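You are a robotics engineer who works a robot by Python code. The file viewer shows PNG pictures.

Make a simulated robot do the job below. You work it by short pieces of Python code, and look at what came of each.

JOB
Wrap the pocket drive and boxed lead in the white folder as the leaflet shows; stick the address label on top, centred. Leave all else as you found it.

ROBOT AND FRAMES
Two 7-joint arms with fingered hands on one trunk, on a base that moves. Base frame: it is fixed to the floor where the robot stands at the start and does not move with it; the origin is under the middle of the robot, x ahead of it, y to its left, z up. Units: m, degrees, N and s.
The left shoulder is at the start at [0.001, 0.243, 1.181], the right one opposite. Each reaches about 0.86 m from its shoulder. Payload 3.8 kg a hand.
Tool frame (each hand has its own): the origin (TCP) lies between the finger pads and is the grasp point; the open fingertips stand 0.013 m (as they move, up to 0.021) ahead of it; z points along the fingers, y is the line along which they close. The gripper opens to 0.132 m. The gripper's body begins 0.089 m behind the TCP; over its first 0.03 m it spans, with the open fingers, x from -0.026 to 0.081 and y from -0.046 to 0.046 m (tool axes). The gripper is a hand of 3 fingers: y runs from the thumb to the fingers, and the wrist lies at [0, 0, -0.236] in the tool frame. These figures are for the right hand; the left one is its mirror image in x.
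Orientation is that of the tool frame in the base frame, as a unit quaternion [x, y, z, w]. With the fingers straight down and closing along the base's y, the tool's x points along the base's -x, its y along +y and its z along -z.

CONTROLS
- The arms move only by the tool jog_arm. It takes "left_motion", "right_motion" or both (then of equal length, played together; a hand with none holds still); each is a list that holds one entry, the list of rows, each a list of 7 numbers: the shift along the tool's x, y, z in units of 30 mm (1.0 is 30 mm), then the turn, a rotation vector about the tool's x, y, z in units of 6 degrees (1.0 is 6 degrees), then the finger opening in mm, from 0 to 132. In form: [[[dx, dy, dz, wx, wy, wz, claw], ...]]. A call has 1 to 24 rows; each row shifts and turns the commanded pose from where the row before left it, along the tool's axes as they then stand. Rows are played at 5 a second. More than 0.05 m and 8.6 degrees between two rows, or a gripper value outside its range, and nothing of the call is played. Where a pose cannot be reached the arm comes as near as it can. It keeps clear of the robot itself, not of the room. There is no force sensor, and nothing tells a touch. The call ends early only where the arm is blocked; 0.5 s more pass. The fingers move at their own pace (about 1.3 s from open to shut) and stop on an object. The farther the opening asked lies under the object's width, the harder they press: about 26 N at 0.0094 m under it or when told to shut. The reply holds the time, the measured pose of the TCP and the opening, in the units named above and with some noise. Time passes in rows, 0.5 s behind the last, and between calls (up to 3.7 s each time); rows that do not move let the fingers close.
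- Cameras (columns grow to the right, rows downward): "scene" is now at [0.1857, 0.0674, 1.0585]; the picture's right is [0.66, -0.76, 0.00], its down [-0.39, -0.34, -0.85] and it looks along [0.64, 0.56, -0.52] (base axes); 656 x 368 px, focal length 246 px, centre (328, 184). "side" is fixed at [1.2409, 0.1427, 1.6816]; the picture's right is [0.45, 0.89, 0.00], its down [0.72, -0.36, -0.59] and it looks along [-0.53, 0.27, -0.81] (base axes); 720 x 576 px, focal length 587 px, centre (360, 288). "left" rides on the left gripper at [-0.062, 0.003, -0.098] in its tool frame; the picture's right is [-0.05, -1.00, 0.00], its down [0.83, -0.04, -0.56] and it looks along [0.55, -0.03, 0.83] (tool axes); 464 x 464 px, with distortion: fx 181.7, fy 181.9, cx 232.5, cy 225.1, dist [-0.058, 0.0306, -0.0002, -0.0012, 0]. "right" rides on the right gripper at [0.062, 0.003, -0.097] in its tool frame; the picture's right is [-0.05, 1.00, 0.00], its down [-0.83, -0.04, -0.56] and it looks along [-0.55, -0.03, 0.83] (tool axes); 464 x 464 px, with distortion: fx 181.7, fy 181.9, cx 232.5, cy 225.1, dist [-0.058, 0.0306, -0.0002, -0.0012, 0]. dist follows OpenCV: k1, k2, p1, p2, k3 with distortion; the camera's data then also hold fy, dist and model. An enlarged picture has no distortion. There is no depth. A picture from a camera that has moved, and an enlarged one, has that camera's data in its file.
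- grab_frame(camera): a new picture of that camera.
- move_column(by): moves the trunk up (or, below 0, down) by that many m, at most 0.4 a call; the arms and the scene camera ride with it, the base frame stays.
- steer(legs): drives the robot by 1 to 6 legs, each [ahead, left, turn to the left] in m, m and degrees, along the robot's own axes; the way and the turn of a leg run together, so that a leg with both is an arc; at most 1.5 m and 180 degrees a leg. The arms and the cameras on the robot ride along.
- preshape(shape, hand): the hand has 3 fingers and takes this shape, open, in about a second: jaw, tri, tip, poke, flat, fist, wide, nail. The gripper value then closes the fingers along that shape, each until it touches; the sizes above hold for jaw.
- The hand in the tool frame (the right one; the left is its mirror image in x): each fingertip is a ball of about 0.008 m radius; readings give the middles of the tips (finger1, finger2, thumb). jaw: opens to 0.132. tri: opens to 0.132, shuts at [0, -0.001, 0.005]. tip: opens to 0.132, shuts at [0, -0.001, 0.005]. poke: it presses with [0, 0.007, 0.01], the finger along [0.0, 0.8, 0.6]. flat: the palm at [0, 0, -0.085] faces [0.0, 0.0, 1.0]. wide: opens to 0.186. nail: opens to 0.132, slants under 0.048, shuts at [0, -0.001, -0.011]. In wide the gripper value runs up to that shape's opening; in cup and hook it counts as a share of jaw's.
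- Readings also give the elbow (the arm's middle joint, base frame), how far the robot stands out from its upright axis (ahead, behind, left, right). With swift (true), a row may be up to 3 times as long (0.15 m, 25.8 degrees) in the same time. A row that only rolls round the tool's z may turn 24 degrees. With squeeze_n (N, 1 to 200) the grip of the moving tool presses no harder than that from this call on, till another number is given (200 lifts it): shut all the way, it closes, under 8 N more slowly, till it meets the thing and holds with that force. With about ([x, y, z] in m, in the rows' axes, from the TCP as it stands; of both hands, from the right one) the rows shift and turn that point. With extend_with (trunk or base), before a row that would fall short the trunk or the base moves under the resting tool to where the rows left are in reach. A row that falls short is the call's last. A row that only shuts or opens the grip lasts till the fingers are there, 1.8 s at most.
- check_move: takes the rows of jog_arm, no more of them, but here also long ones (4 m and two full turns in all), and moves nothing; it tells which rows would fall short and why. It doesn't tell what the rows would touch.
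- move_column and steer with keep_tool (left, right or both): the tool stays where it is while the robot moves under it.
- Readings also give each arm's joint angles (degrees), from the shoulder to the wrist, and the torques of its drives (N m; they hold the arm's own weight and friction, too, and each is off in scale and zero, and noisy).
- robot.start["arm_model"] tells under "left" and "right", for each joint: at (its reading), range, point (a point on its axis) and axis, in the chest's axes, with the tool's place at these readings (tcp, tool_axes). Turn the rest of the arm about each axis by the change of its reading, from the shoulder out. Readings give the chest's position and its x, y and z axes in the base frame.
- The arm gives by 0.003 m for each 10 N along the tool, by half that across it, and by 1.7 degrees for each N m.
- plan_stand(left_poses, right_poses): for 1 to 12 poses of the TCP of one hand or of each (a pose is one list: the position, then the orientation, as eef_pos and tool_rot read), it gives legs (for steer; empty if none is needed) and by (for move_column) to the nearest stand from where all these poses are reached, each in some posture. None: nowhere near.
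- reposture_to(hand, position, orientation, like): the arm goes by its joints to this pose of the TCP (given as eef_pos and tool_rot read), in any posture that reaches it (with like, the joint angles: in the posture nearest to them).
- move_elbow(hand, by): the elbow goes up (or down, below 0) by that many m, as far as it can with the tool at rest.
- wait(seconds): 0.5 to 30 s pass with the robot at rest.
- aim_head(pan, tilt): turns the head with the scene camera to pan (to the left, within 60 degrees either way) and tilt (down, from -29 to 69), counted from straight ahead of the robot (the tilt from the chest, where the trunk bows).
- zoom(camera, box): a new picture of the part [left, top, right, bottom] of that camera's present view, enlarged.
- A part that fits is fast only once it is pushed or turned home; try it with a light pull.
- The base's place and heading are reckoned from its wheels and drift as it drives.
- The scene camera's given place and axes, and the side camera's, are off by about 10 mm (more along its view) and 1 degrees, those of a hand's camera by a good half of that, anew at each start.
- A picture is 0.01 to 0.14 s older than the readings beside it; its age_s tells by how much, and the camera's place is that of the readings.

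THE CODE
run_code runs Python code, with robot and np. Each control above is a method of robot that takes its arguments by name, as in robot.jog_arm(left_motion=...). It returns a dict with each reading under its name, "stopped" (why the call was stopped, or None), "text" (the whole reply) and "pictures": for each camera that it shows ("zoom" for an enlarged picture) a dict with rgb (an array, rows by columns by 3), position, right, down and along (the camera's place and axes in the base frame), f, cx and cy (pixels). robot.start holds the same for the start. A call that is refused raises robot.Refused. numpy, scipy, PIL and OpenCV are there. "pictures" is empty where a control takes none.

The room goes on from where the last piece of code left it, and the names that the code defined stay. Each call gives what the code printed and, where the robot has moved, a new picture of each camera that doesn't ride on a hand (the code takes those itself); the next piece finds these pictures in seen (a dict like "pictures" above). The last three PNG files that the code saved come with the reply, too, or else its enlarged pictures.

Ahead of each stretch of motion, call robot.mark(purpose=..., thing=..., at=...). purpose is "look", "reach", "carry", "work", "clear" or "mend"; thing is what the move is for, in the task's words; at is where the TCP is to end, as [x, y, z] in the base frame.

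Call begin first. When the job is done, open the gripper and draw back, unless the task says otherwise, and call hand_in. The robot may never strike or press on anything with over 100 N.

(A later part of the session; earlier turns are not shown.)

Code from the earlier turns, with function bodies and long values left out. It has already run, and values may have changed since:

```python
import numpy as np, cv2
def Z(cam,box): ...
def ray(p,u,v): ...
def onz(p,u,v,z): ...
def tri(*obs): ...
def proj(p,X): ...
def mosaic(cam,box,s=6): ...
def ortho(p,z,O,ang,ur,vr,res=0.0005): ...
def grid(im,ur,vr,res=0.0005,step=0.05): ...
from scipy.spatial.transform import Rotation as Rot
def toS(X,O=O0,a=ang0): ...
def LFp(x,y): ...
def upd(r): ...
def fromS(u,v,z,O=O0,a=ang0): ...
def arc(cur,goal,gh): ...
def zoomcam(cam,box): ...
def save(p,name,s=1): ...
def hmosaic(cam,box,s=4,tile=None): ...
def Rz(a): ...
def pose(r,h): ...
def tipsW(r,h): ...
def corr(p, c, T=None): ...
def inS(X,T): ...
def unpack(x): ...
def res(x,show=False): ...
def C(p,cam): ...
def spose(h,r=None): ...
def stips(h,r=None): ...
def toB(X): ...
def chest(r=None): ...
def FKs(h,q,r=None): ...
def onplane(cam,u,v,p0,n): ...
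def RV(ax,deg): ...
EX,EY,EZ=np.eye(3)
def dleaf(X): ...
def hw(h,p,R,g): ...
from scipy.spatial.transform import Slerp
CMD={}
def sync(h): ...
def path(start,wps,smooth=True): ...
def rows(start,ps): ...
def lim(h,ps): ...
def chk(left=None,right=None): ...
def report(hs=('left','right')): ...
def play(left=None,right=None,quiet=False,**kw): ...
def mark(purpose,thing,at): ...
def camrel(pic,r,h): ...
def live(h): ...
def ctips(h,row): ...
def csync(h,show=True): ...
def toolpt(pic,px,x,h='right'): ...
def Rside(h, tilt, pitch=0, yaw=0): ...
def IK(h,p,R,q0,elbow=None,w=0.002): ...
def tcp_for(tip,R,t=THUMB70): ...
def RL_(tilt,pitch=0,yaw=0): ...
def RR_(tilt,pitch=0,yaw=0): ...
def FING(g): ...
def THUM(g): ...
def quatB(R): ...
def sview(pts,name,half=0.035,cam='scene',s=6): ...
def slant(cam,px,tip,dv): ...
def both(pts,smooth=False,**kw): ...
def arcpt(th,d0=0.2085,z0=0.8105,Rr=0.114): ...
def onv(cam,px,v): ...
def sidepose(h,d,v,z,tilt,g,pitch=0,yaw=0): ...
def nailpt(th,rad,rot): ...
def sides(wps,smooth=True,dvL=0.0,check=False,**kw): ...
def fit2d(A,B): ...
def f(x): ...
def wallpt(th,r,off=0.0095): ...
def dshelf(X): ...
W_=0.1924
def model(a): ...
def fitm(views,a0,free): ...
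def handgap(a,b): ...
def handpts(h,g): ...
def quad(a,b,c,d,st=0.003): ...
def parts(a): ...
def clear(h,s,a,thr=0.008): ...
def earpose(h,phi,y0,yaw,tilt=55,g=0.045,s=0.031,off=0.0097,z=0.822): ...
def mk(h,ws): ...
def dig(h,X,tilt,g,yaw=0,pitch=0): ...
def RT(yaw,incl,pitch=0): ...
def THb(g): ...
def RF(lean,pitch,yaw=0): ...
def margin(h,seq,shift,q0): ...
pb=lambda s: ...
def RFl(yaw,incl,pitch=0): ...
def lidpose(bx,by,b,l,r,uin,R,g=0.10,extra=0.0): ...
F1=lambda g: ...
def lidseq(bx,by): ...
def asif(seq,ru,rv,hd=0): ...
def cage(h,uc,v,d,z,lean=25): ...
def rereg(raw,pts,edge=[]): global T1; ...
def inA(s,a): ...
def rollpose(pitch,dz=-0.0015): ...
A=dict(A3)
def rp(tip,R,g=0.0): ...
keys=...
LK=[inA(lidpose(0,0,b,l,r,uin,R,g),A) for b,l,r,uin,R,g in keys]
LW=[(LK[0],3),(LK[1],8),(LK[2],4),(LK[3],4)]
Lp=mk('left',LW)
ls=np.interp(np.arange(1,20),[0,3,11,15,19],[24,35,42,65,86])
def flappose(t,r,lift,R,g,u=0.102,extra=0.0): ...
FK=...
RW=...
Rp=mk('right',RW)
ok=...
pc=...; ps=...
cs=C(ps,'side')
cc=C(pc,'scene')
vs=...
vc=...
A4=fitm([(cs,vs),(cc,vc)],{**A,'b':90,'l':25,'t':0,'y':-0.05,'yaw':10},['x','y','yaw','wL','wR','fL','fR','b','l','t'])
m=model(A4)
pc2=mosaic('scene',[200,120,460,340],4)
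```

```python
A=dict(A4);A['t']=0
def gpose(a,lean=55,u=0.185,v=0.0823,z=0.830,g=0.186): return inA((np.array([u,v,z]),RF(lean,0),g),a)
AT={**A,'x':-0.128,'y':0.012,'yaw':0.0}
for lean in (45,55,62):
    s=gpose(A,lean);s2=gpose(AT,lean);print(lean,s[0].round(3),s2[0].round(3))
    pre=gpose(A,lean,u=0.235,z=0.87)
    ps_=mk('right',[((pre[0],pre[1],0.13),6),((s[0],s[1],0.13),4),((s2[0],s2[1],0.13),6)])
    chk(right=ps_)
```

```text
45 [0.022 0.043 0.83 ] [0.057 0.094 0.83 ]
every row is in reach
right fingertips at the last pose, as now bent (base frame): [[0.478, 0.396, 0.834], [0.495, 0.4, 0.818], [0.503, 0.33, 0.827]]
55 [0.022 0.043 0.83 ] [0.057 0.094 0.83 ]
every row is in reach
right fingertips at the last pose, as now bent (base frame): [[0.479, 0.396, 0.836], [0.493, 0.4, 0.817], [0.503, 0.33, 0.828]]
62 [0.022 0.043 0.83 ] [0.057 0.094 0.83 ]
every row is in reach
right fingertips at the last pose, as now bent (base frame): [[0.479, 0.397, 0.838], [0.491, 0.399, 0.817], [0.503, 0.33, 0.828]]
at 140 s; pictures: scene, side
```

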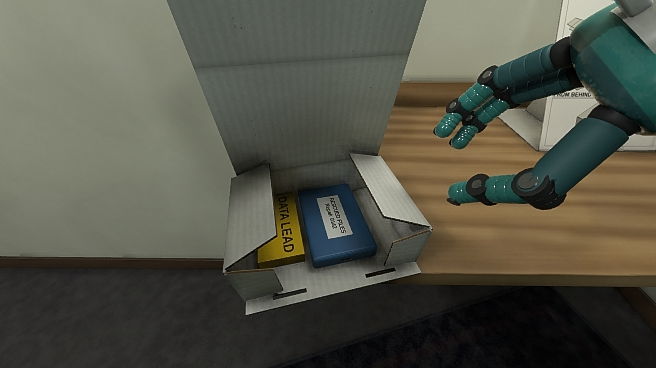

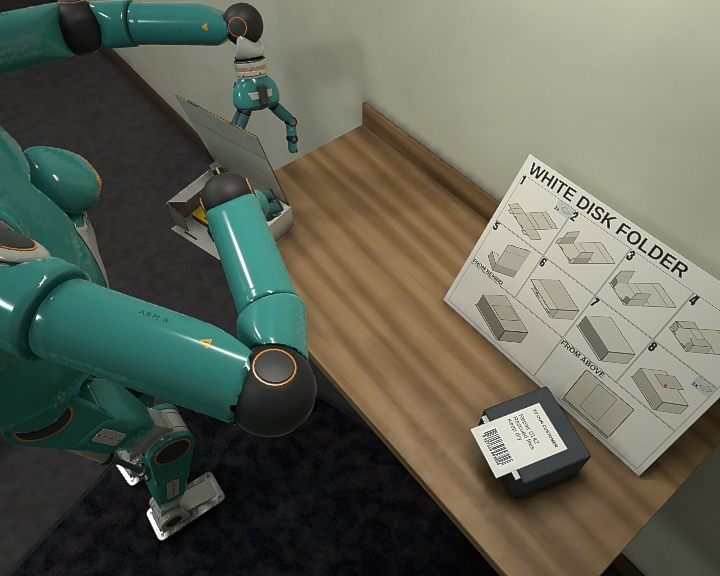

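```python
pre=gpose(A,54,u=0.218,z=0.848,g=0.172)
mark('mend','white folder: take hold of its right end',gpose(A,54)[0])
r=upd(robot.preshape(shape='wide',hand='right'));print(np.array(r['right_fingertips']),r['right_finger_gap'])
CMD['right']=(CMD['right'][0],CMD['right'][1],0.186);csync('right')
mid=(np.array([0.068,0.035,0.895]),Slerp([0,1],Rot.from_matrix([CMD['right'][1],pre[1]]))(0.6).as_matrix(),0.18)
Rp=mk('right',[(mid,3),(pre,3)]);print(lim('right',Rp))
r=play(right=Rp);print(np.array(r['right_fingertips']),r['right_finger_gap'],stips('right'))
ps=mosaic('side',[170,60,420,280],4); save(ps,'a.png')
pc=mosaic('scene',[200,60,560,350],3); save(pc,'b.png')
pr=robot.grab_frame(camera='right')['pictures']['right']; save(pr,'c.png',2)
```

```text
[[ 0.0122  0.1002 -0.0108]
 [-0.0123  0.1015 -0.011 ]
 [-0.001  -0.0992 -0.0129]] 0.1574
right csync dp [-0.5437 -0.7824  0.1222] dR [-0.01 -0.02 -0.01]
(np.float64(0.0196), np.float64(7.44), 6)
["right joints allow a turn about the tool's z of: [190.0, -180.0]"]
right p [0.0551 0.0529 0.8499] err [1.4113 1.9891 1.9   ] rot [-0.2  0.3  0.2] gap 0.172 q [50.1, 51.6, -52.8, 82.9, 121.4, -66.5, 5.0] tq [15.65, 6.43, 4.54, 1.28, 0.45, 0.05, 0.03]
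[[ 0.0124  0.0937 -0.0078]
 [-0.0121  0.0918 -0.0069]
 [-0.0005 -0.0939 -0.0089]] 0.172 [[ 0.0307  0.1434  0.8644]
 [ 0.0443  0.145   0.844 ]
 [ 0.0859 -0.0361  0.8548]]
at 142 s; pictures: scene, side, a.png, b.png, c.png
```

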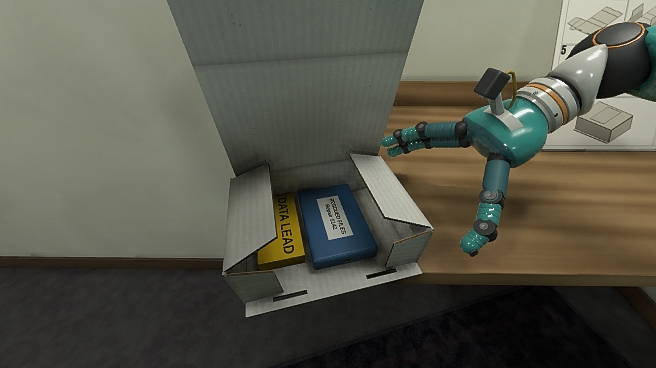

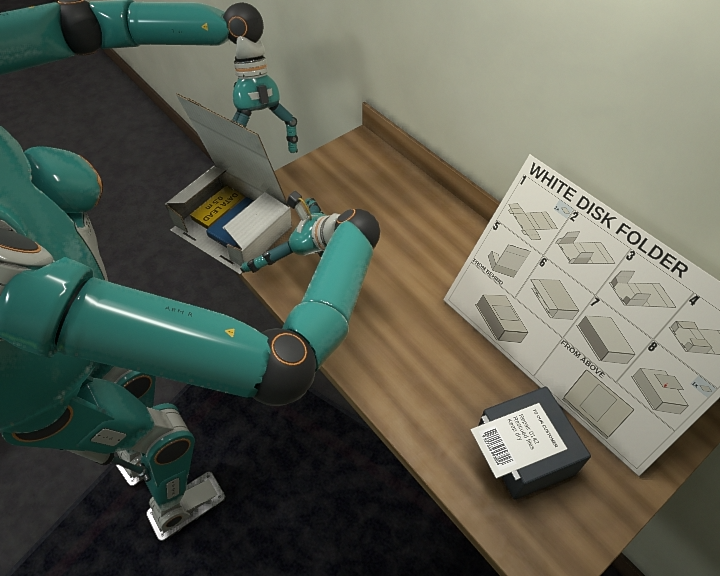

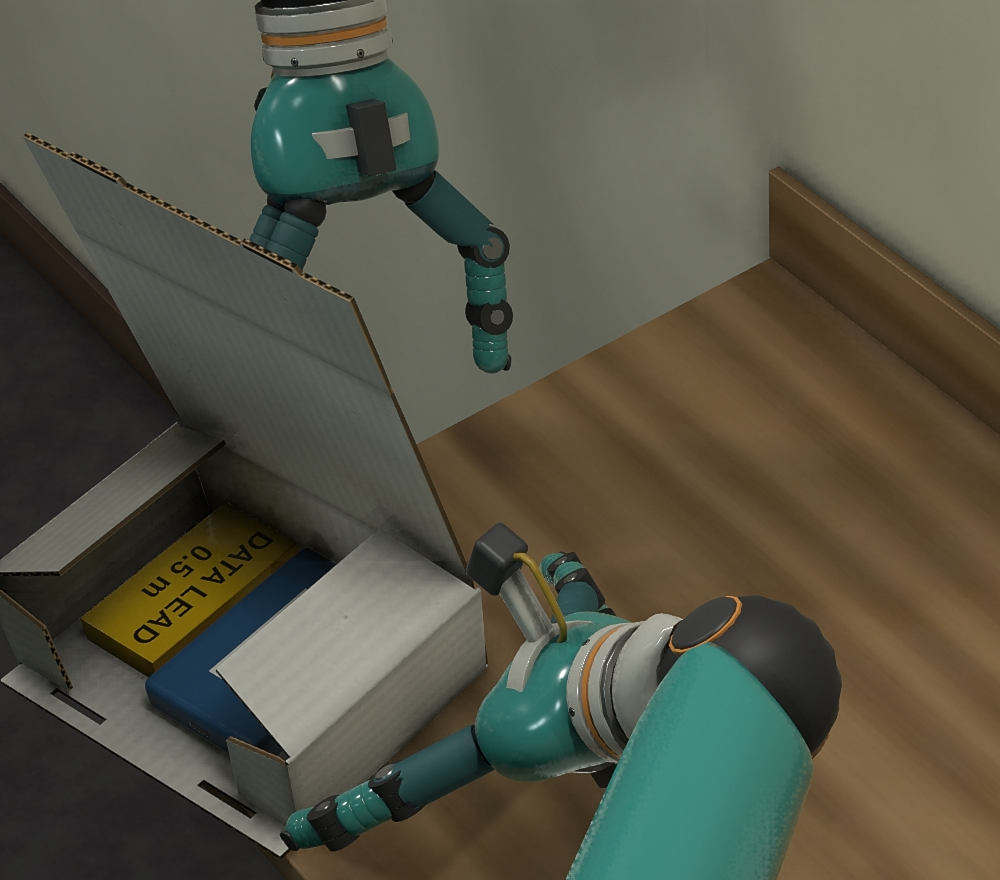

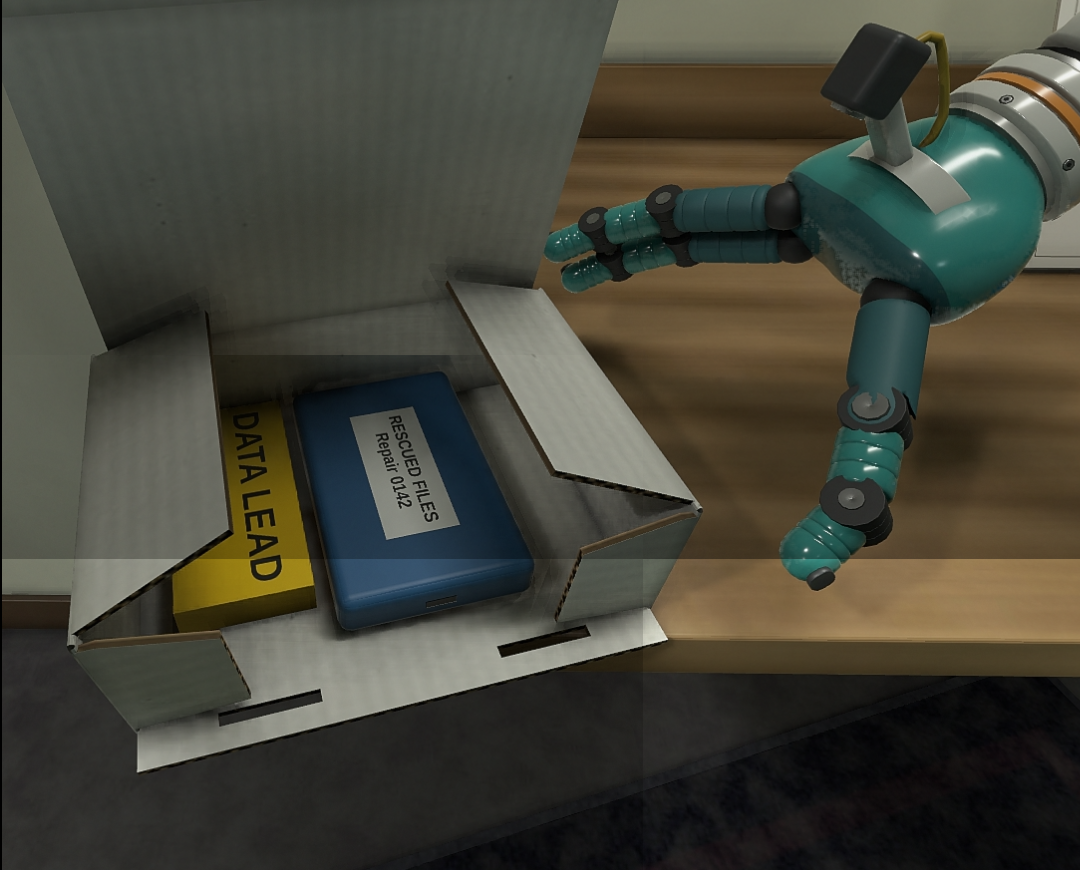

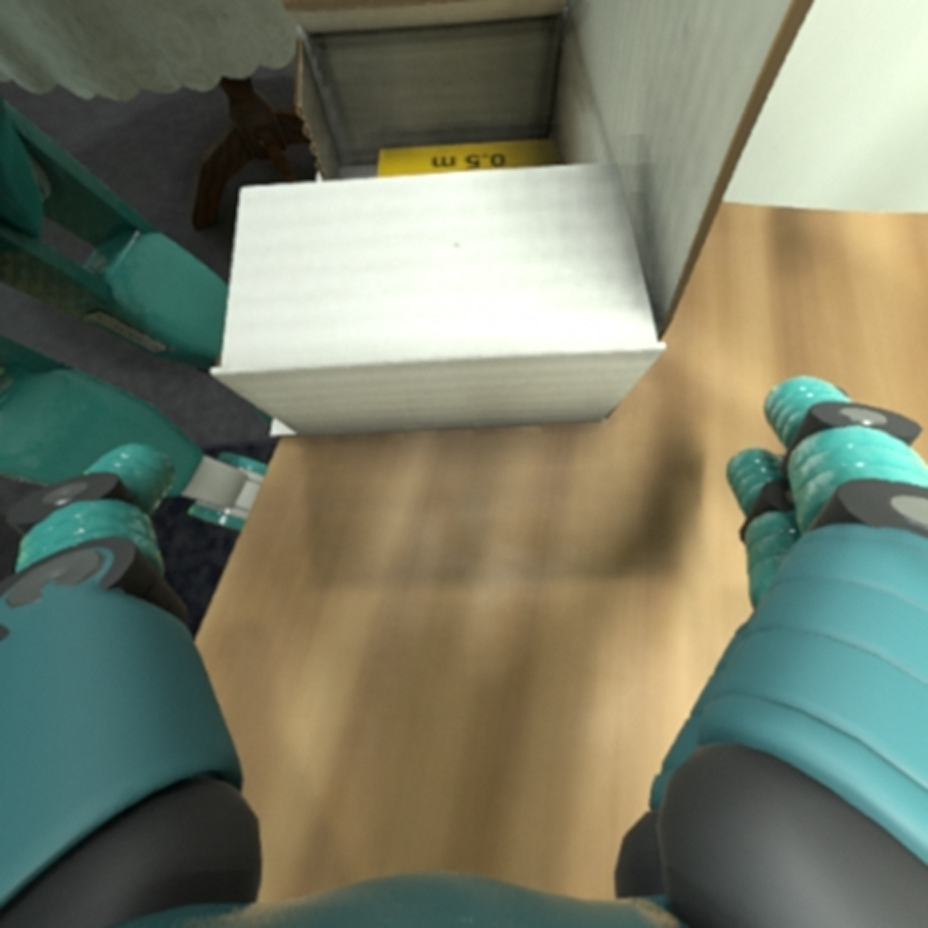

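```python
cs=C(ps,'side');cc=C(pc,'scene')
vs=dict(Lend=(24,137),Rend=(351,300),Rc3=(389,392),Rback=(486,665),Rwall_b=(479,589),Llip=(1,680),Lflap_f=(58,571),Rlip=(282,854),Rwall_f=(288,759),Rflap_f=(215,668),Rflap_b=(381,527))
vc=dict(Llip=(137,771),Rlip=(667,639),Rwall_f=(697,509),Rflap_f=(555,472),Rflap_b=(448,282),Rwall_b=(541,289),Lflap_b=(206,313),Lflap_f=(231,531),Lwall_f=(73,643),Lwall_b=(93,357))
A=fitm([(cs,vs),(cc,vc)],A,['x','y','yaw','wL','wR','fL','fR','b','l','t'])
G0=gpose(A,54,u=0.185,z=0.830,g=0.166)
mark('mend','white folder: take hold of its right end',G0[0])
Rp=mk('right',[(G0,4)])+[(G0[0],G0[1],0.12)]*2
r=play(right=Rp,squeeze_n=12);print(np.array(r['right_fingertips']),r['right_finger_gap'],stips('right'))
ps=mosaic('side',[160,60,410,290],4); save(ps,'a.png')
pc=mosaic('scene',[200,60,560,350],3); save(pc,'b.png')
pr=robot.grab_frame(camera='right')['pictures']['right']; save(pr,'c.png',2)
```

```text
{'x': -0.1588, 'y': -0.064, 'yaw': 14.7, 'wL': 83.3, 'wR': 85.1, 'eL': 87.9, 'eR': 90.2, 'fL': 72.1, 'fR': 72.6, 'b': 89.1, 'l': 13.7, 't': 0.0} max res 3.3
["right joints allow a turn about the tool's z of: [190.0, -180.0]"]
right p [0.0233 0.0418 0.832 ] err [1.8131 1.1741 2.    ] rot [-0.1  0.1  0.1] gap 0.137 q [49.6, 48.3, -54.5, 84.2, 118.2, -63.1, 7.2] tq [15.59, 5.14, 4.05, 1.88, 0.39, 0.31, 0.06]
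[[ 0.012   0.0768  0.0036]
 [-0.0115  0.076   0.0042]
 [-0.0003 -0.0788  0.0022]] 0.137 [[-0.0061  0.1135  0.8395]
 [ 0.007   0.1161  0.8201]
 [ 0.042  -0.0348  0.8306]]
at 145 s; pictures: scene, side, a.png, b.png, c.png
```

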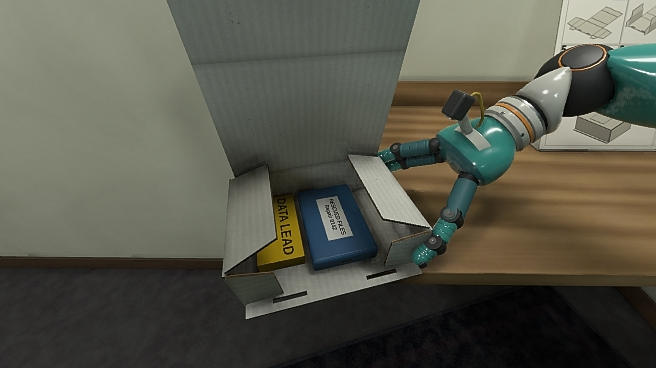

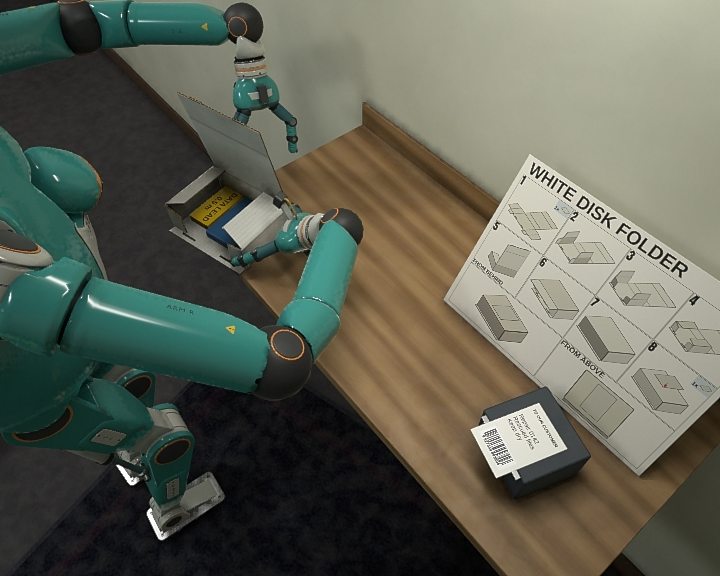

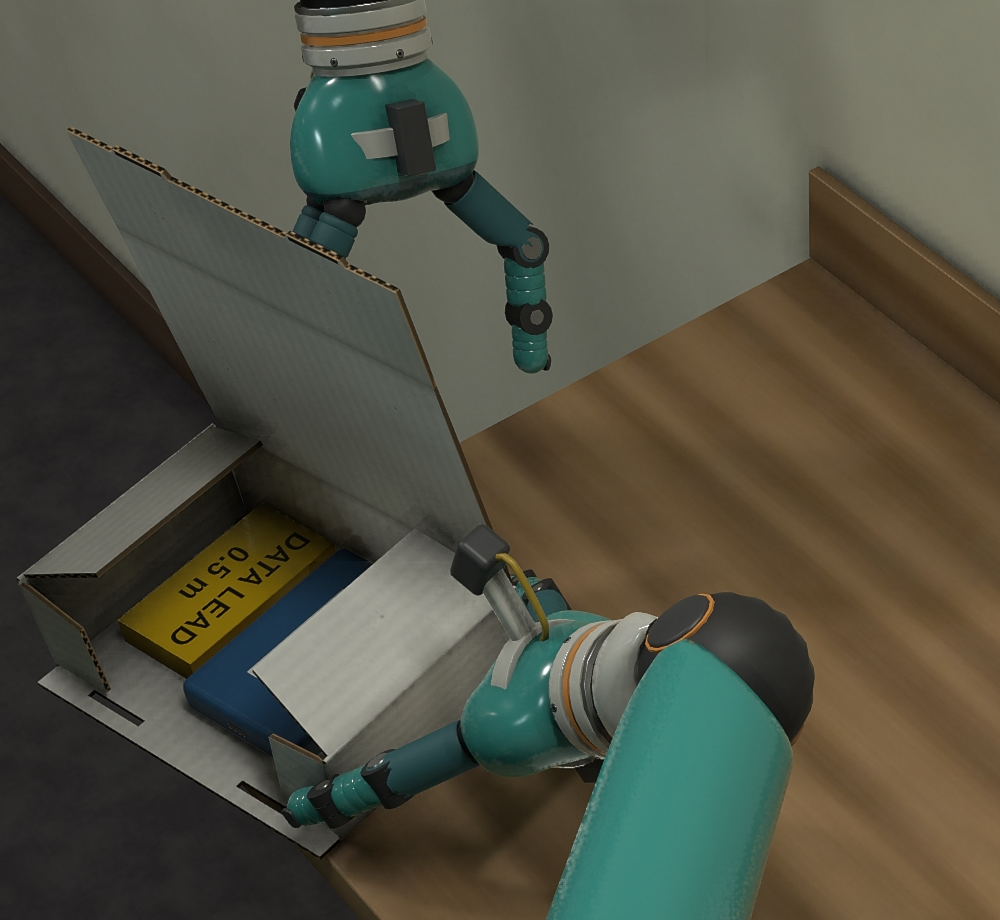

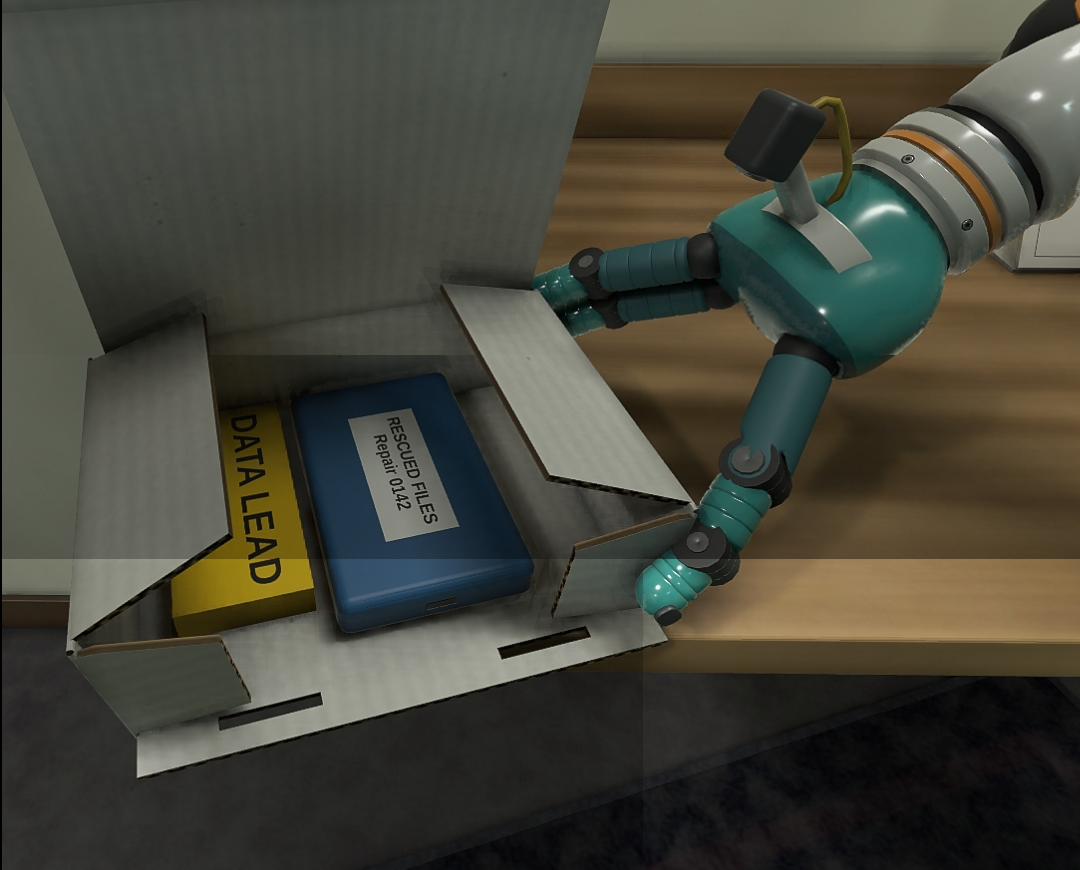

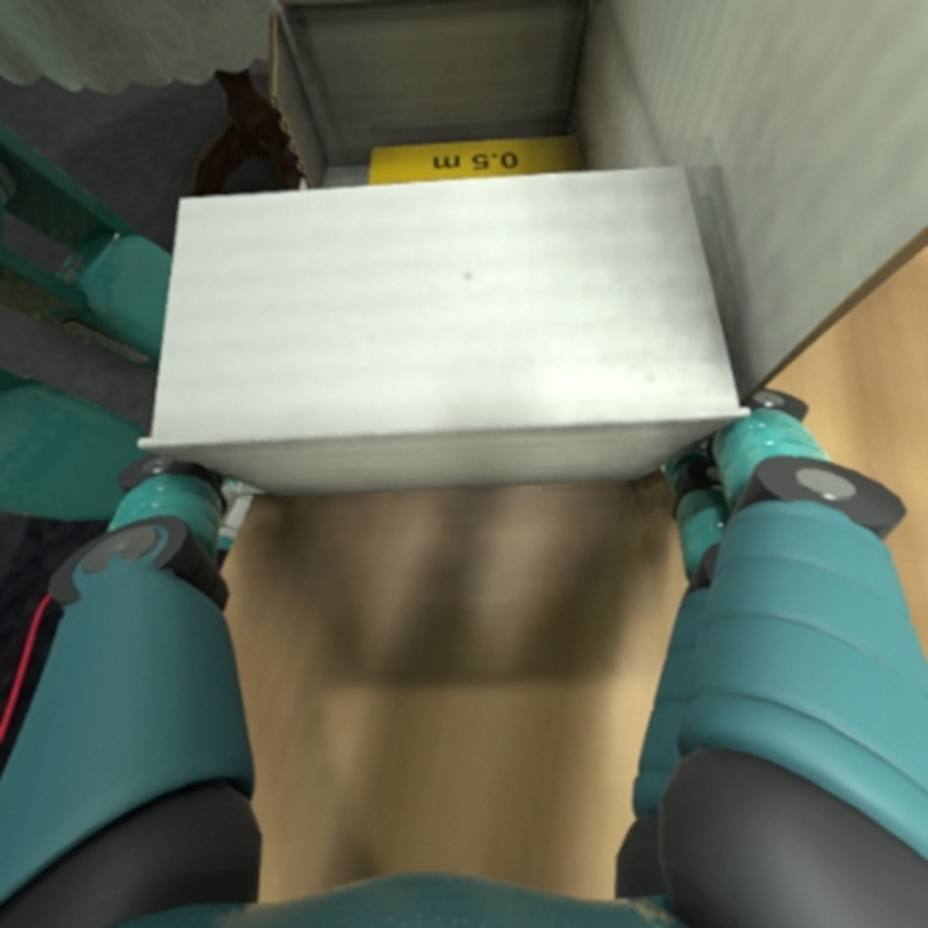

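```python
def outA(s,a):
    Rr=RV(EZ,-a.get('yaw',0));c=np.array([W_/2,0.075,0]);return (Rr@(np.asarray(s[0])-c-np.array([a['x'],a['y'],0]))+c,Rr@s[1],s[2])
A['y']-=0.001
AT={**A,'x':-0.128,'y':0.012,'yaw':0.0}
N=11
sm=lambda t:t*t*(3-2*t)
As=[{**A,**{k:A[k]+(AT[k]-A[k])*sm((i+1)/N) for k in ('x','y','yaw')}} for i in range(N)]
gR=outA(CMD['right'],A);l0=outA(CMD['left'],A)
k0=lidpose(0,0,90,11,0.095,0.092,RFl(8,46),0.095,0.006)
kmid=lidpose(0,0,90,11,0.062,0.095,RFl(-8,60,-5),0.095,0.009)
Lrel=path(l0,[(*kmid,5),(*k0,N-5)])
Lp=[inA(s,a) for s,a in zip(Lrel,As)];Rp=[inA(gR,a) for a in As]
for i in range(N): print(i,Lp[i][0].round(3),clear('left',Lp[i],{**As[i],'b':90,'l':11},0.015),round(handgap(Lp[i],(Rp[i][0],Rp[i][1],0.13)),3))
print(lim('left',Lp),lim('right',Rp));chk(left=Lp,right=Rp)
```

```text
0 [-0.094  0.141  0.909] {'lid': (3.7, 0)} 0.098
1 [-0.092  0.149  0.912] {'lid': (6.3, 0)} 0.099
2 [-0.088  0.158  0.915] {'lid': (8.7, 0)} 0.101
3 [-0.082  0.169  0.919] {'lid': (10.6, 0)} 0.103
4 [-0.076  0.18   0.923] {'lid': (11.5, 18)} 0.105
5 [-0.069  0.191  0.927] {'lid': (11.5, 18)} 0.108
6 [-0.063  0.202  0.933] {'lid': (11.7, 18)} 0.112
7 [-0.058  0.211  0.938] {'lid': (11.2, 23)} 0.116
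8 [-0.055  0.218  0.945] {'lid': (10.4, 23)} 0.121
9 [-0.054  0.222  0.951] {'lid': (9.6, 23)} 0.126
10 [-0.056  0.223  0.958] {'lid': (8.5, 23)} 0.131
(np.float64(0.0137), np.float64(3.38), 11) (np.float64(0.0089), np.float64(2.01), 11)
every row is in reach
left fingertips at the last pose, as now bent (base frame): [[0.374, 0.411, 0.946], [0.39, 0.418, 0.963], [0.341, 0.519, 0.955]]
right fingertips at the last pose, as now bent (base frame): [[0.471, 0.442, 0.838], [0.484, 0.443, 0.818], [0.515, 0.29, 0.829]]
at 145 s; pictures: scene, side
```

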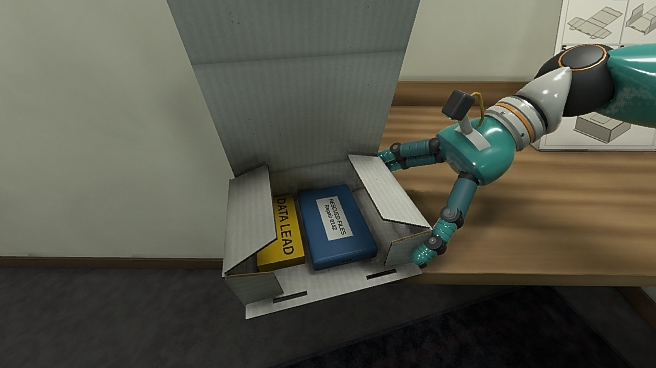

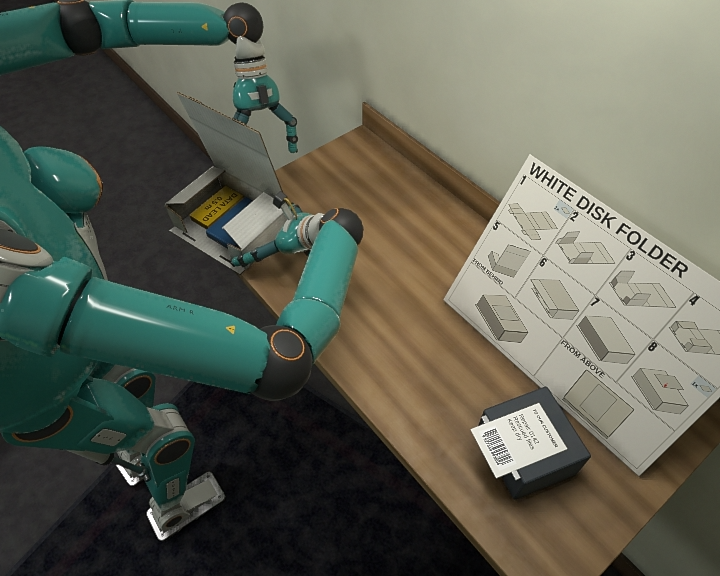

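```python
mark('mend','white folder: draw it back square onto the shelf',Rp[-1][0])
r=play(left=Lp,right=Rp);print(np.array(r['right_fingertips']),r['right_finger_gap'])
ps=mosaic('side',[190,50,440,280],4); save(ps,'a.png')
pc=mosaic('scene',[200,0,560,290],3); save(pc,'b.png')
pr=robot.grab_frame(camera='right')['pictures']['right']; save(pr,'c.png',2)
```

```text
["left joints allow a turn about the tool's z of: [210.0, -130.0]", "right joints allow a turn about the tool's z of: [180.0, -190.0]"]
left p [-0.0558  0.2234  0.9585] err [-0.0778  0.7505  0.2233] rot [ 0.3  0.  -0.1] gap 0.0945 q [73.4, 32.9, -48.6, 61.8, -81.0, 65.9, 39.6] tq [16.13, 4.73, 5.54, 2.73, 0.48, -0.49, 0.13]
right p [0.0578 0.0949 0.8312] err [ 0.5756 -0.3699  1.2   ] rot [-0.3 -0.1  0.4] gap 0.137 q [48.1, 51.1, -52.5, 81.3, 119.2, -55.5, 11.7] tq [14.1, 7.33, 4.43, 0.81, -0.12, 0.85, 0.07]
[[ 0.012   0.0768  0.0036]
 [-0.0115  0.076   0.0042]
 [-0.0005 -0.0789  0.0025]] 0.137
at 148 s; pictures: scene, side, a.png, b.png, c.png
```

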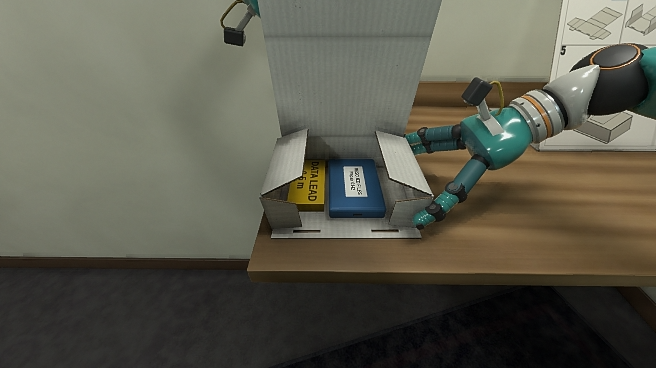

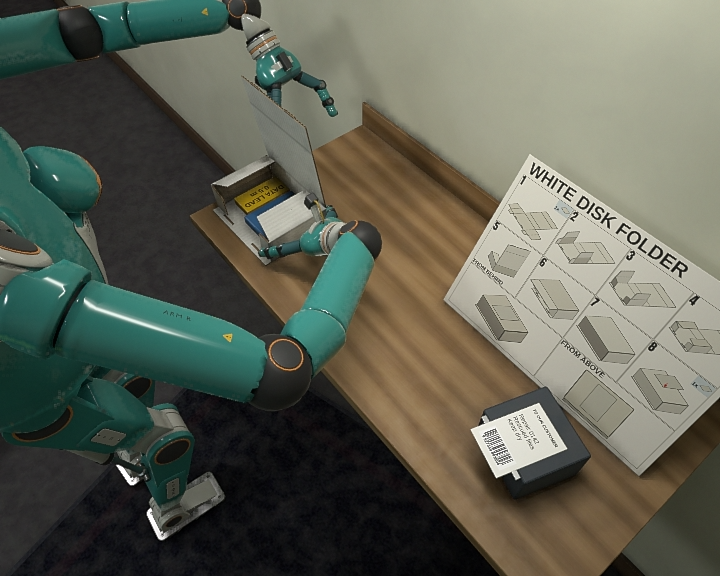

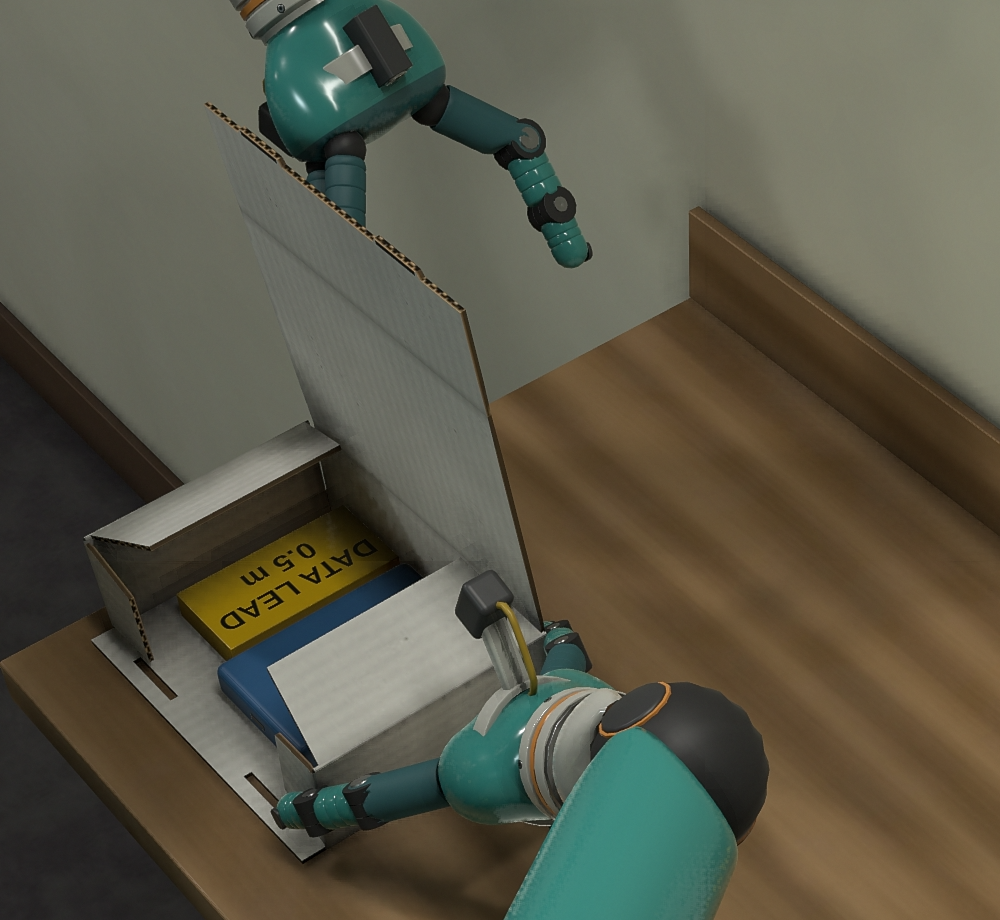

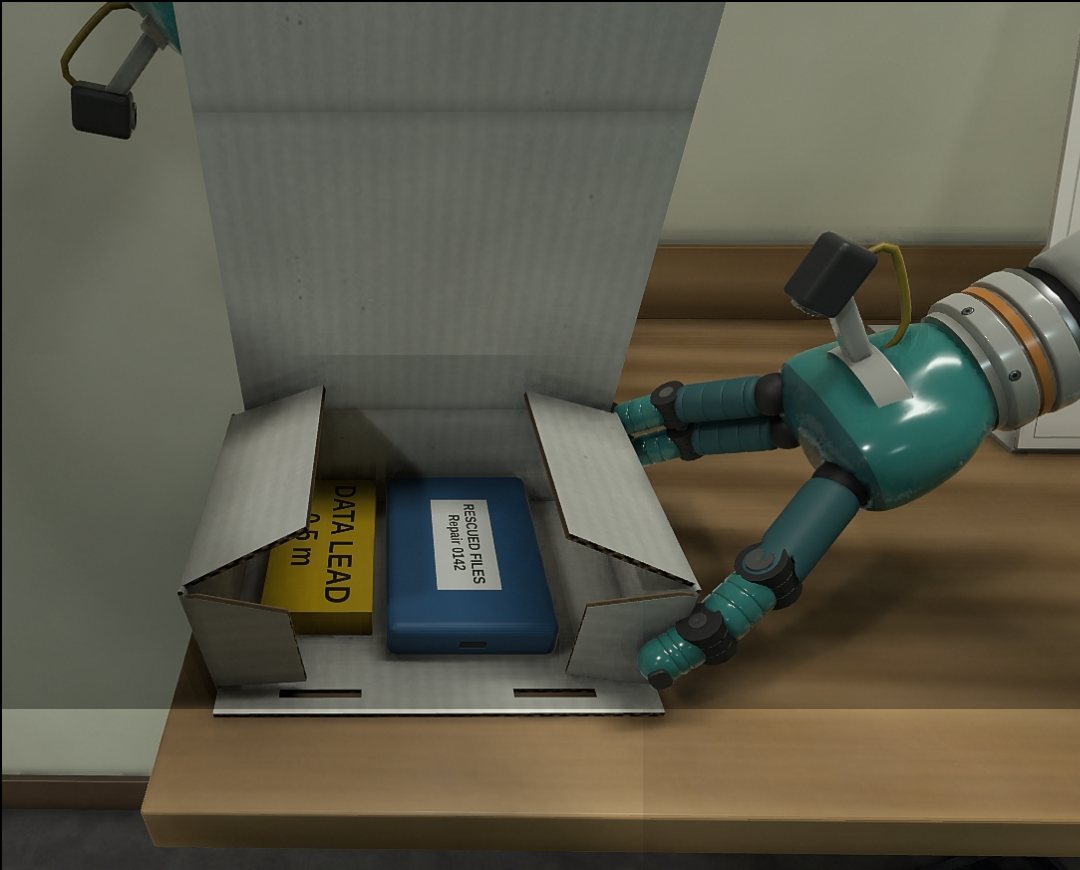

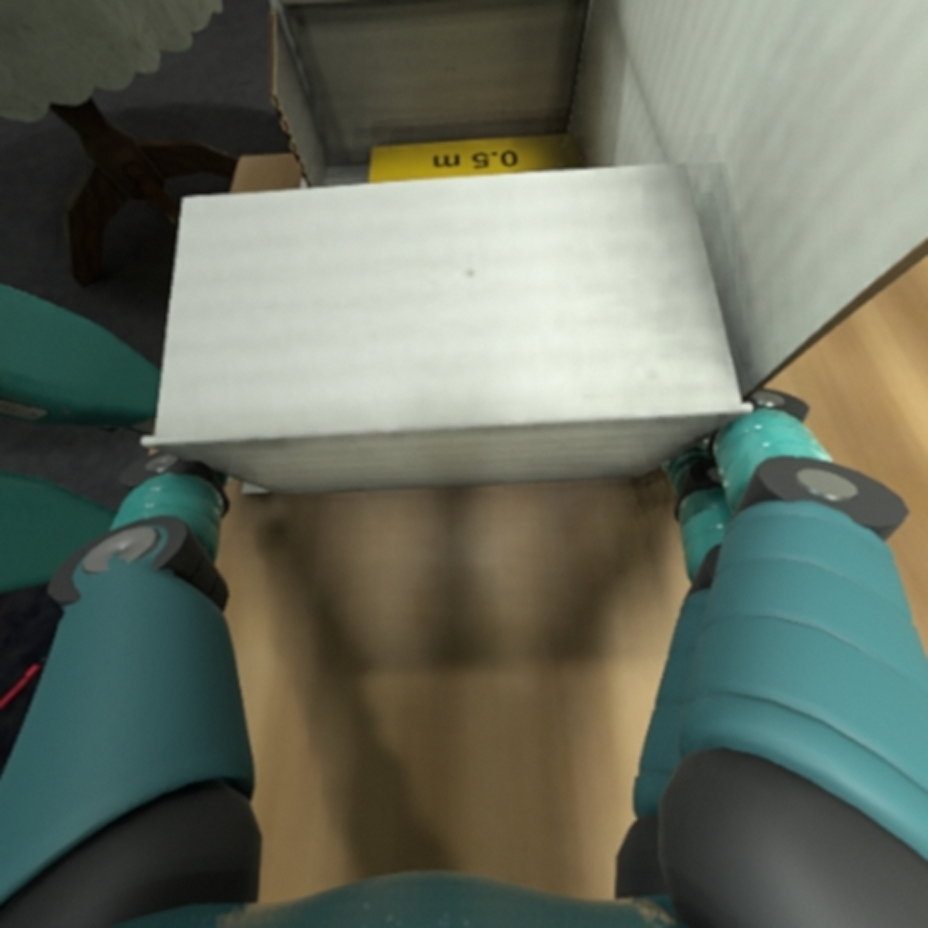

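```python
cs=C(ps,'side');cc=C(pc,'scene')
vs=dict(Lend=(205,104),Rend=(462,312),Rc3=(488,416),Llip=(92,639),Lflap_f=(150,547),Rlip=(302,860),Rwall_f=(313,768),Rflap_f=(268,667),Lwall_b=(307,423),Lflap_b=(340,447))
vc=dict(Llip=(214,713),Rlip=(664,713),Rwall_f=(697,590),Rflap_f=(569,534),Rflap_b=(527,393),Rwall_b=(610,412),Lflap_b=(323,387),Lflap_f=(305,527),Lwall_f=(184,590),Lwall_b=(234,415),Lc3=(191,111),Rc3=(695,110))
A=fitm([(cs,vs),(cc,vc)],AT,['x','y','yaw','wL','wR','fL','fR','b','l','t'])
keys=[(90.5,25,0.098,0.092,RFl(6,52),0.095),(90.5,45,0.10,0.094,RFl(3,61),0.095),(90.5,66,0.102,0.096,RFl(0,70,3),0.095),(90,86,0.104,0.098,RFl(0,77,6),0.095)]
LK=[inA(lidpose(0,0,b,l,r,uin,R,g),A) for b,l,r,uin,R,g in keys]
for k,s in zip(keys,LK):
    a={**A,'b':k[0],'l':k[1]}
    if k[1]>60: a.update(wL=88,wR=88,fL=88,fR=88)
    print(k[:2],s[0].round(4),'f1',(s[0]+s[1]@F1(s[2])).round(3),'th',(s[0]+s[1]@THb(s[2])).round(3),clear('left',s,a,0.015),clear('right',(CMD['right'][0],CMD['right'][1],0.137),a,0.01),round(handgap(s,CMD['right']),3))
Lp=mk('left',[(LK[0],3),(LK[1],3),(LK[2],4),(LK[3],4)]);print(lim('left',Lp))
mark('work','white folder: lid over',LK[3][0])
r=play(left=Lp[:10]);print(r['right_finger_gap']);report(['right'])
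ps=mosaic('side',[170,90,420,300],4); save(ps,'a.png')
pc=mosaic('scene',[200,0,560,290],3); save(pc,'b.png')
pr=robot.grab_frame(camera='right')['pictures']['right']; save(pr,'c.png',2)
```

```text
{'x': -0.1309, 'y': 0.0108, 'yaw': 0.9, 'wL': 83.4, 'wR': 87.0, 'eL': 87.9, 'eR': 90.2, 'fL': 71.2, 'fR': 71.9, 'b': 88.1, 'l': 10.6, 't': -0.9} max res 3.0
(90.5, 25) [-0.0588  0.1886  0.9576] f1 [-0.04   0.135  0.961] th [-0.063  0.244  0.955] {'lid': (2.4, 18)} {'wallR': (-6.7, 5), 'flapR': (-0.0, 7), 'earR': (-6.2, 39), 'base': (7.9, 18), 'back': (-5.5, 4), 'lid': (3.9, 7), 'shelf': (8.1, 18)} 0.124
(90.5, 45) [-0.0538  0.1575  0.947 ] f1 [-0.037  0.103  0.948] th [-0.056  0.213  0.944] {'lid': (2.2, 18)} {'wallR': (-6.7, 5), 'flapR': (-0.0, 7), 'earR': (-6.2, 39), 'base': (7.9, 18), 'back': (-5.5, 4), 'lid': (3.9, 7), 'shelf': (8.1, 18)} 0.116
(90.5, 66) [-0.0486  0.1296  0.9247] f1 [-0.035  0.074  0.921] th [-0.048  0.186  0.924] {'lid': (2.1, 18)} {'wallR': (-6.2, 5), 'flapR': (0.7, 7), 'earR': (-6.1, 39), 'base': (7.9, 18), 'back': (-5.5, 4), 'lid': (3.9, 7), 'shelf': (8.1, 18)} 0.113
(90, 86) [-0.0462  0.1139  0.8951] f1 [-0.032  0.059  0.887] th [-0.046  0.17   0.897] {'lid': (1.9, 18)} {'wallR': (-6.2, 5), 'flapR': (0.7, 7), 'earR': (-6.1, 39), 'base': (7.9, 18), 'back': (-5.9, 4), 'lid': (3.9, 7), 'shelf': (8.1, 18)} 0.093
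(np.float64(0.0118), np.float64(3.16), 14)
["left joints allow a turn about the tool's z of: [230.0, -110.0]"]
left p [-0.0488  0.1279  0.9262] err [-0.1865 -1.7843  1.4914] rot [-0.1 -0.2 -0.1] gap 0.097 q [78.7, 35.8, -62.5, 84.5, -94.9, 74.7, 61.8] tq [13.81, 4.14, 5.39, 1.6, 0.28, -0.1, -0.03]
0.137
right p [0.0578 0.0949 0.8301] err [ 0.5756 -0.3699  0.1   ] rot [-0.2 -0.   0.8] gap 0.137 q [48.2, 51.0, -52.6, 81.2, 119.3, -55.9, 11.5] tq [14.19, 8.24, 4.65, 0.58, -0.01, 1.04, 0.23]
at 150 s; pictures: scene, side, a.png, b.png, c.png
```

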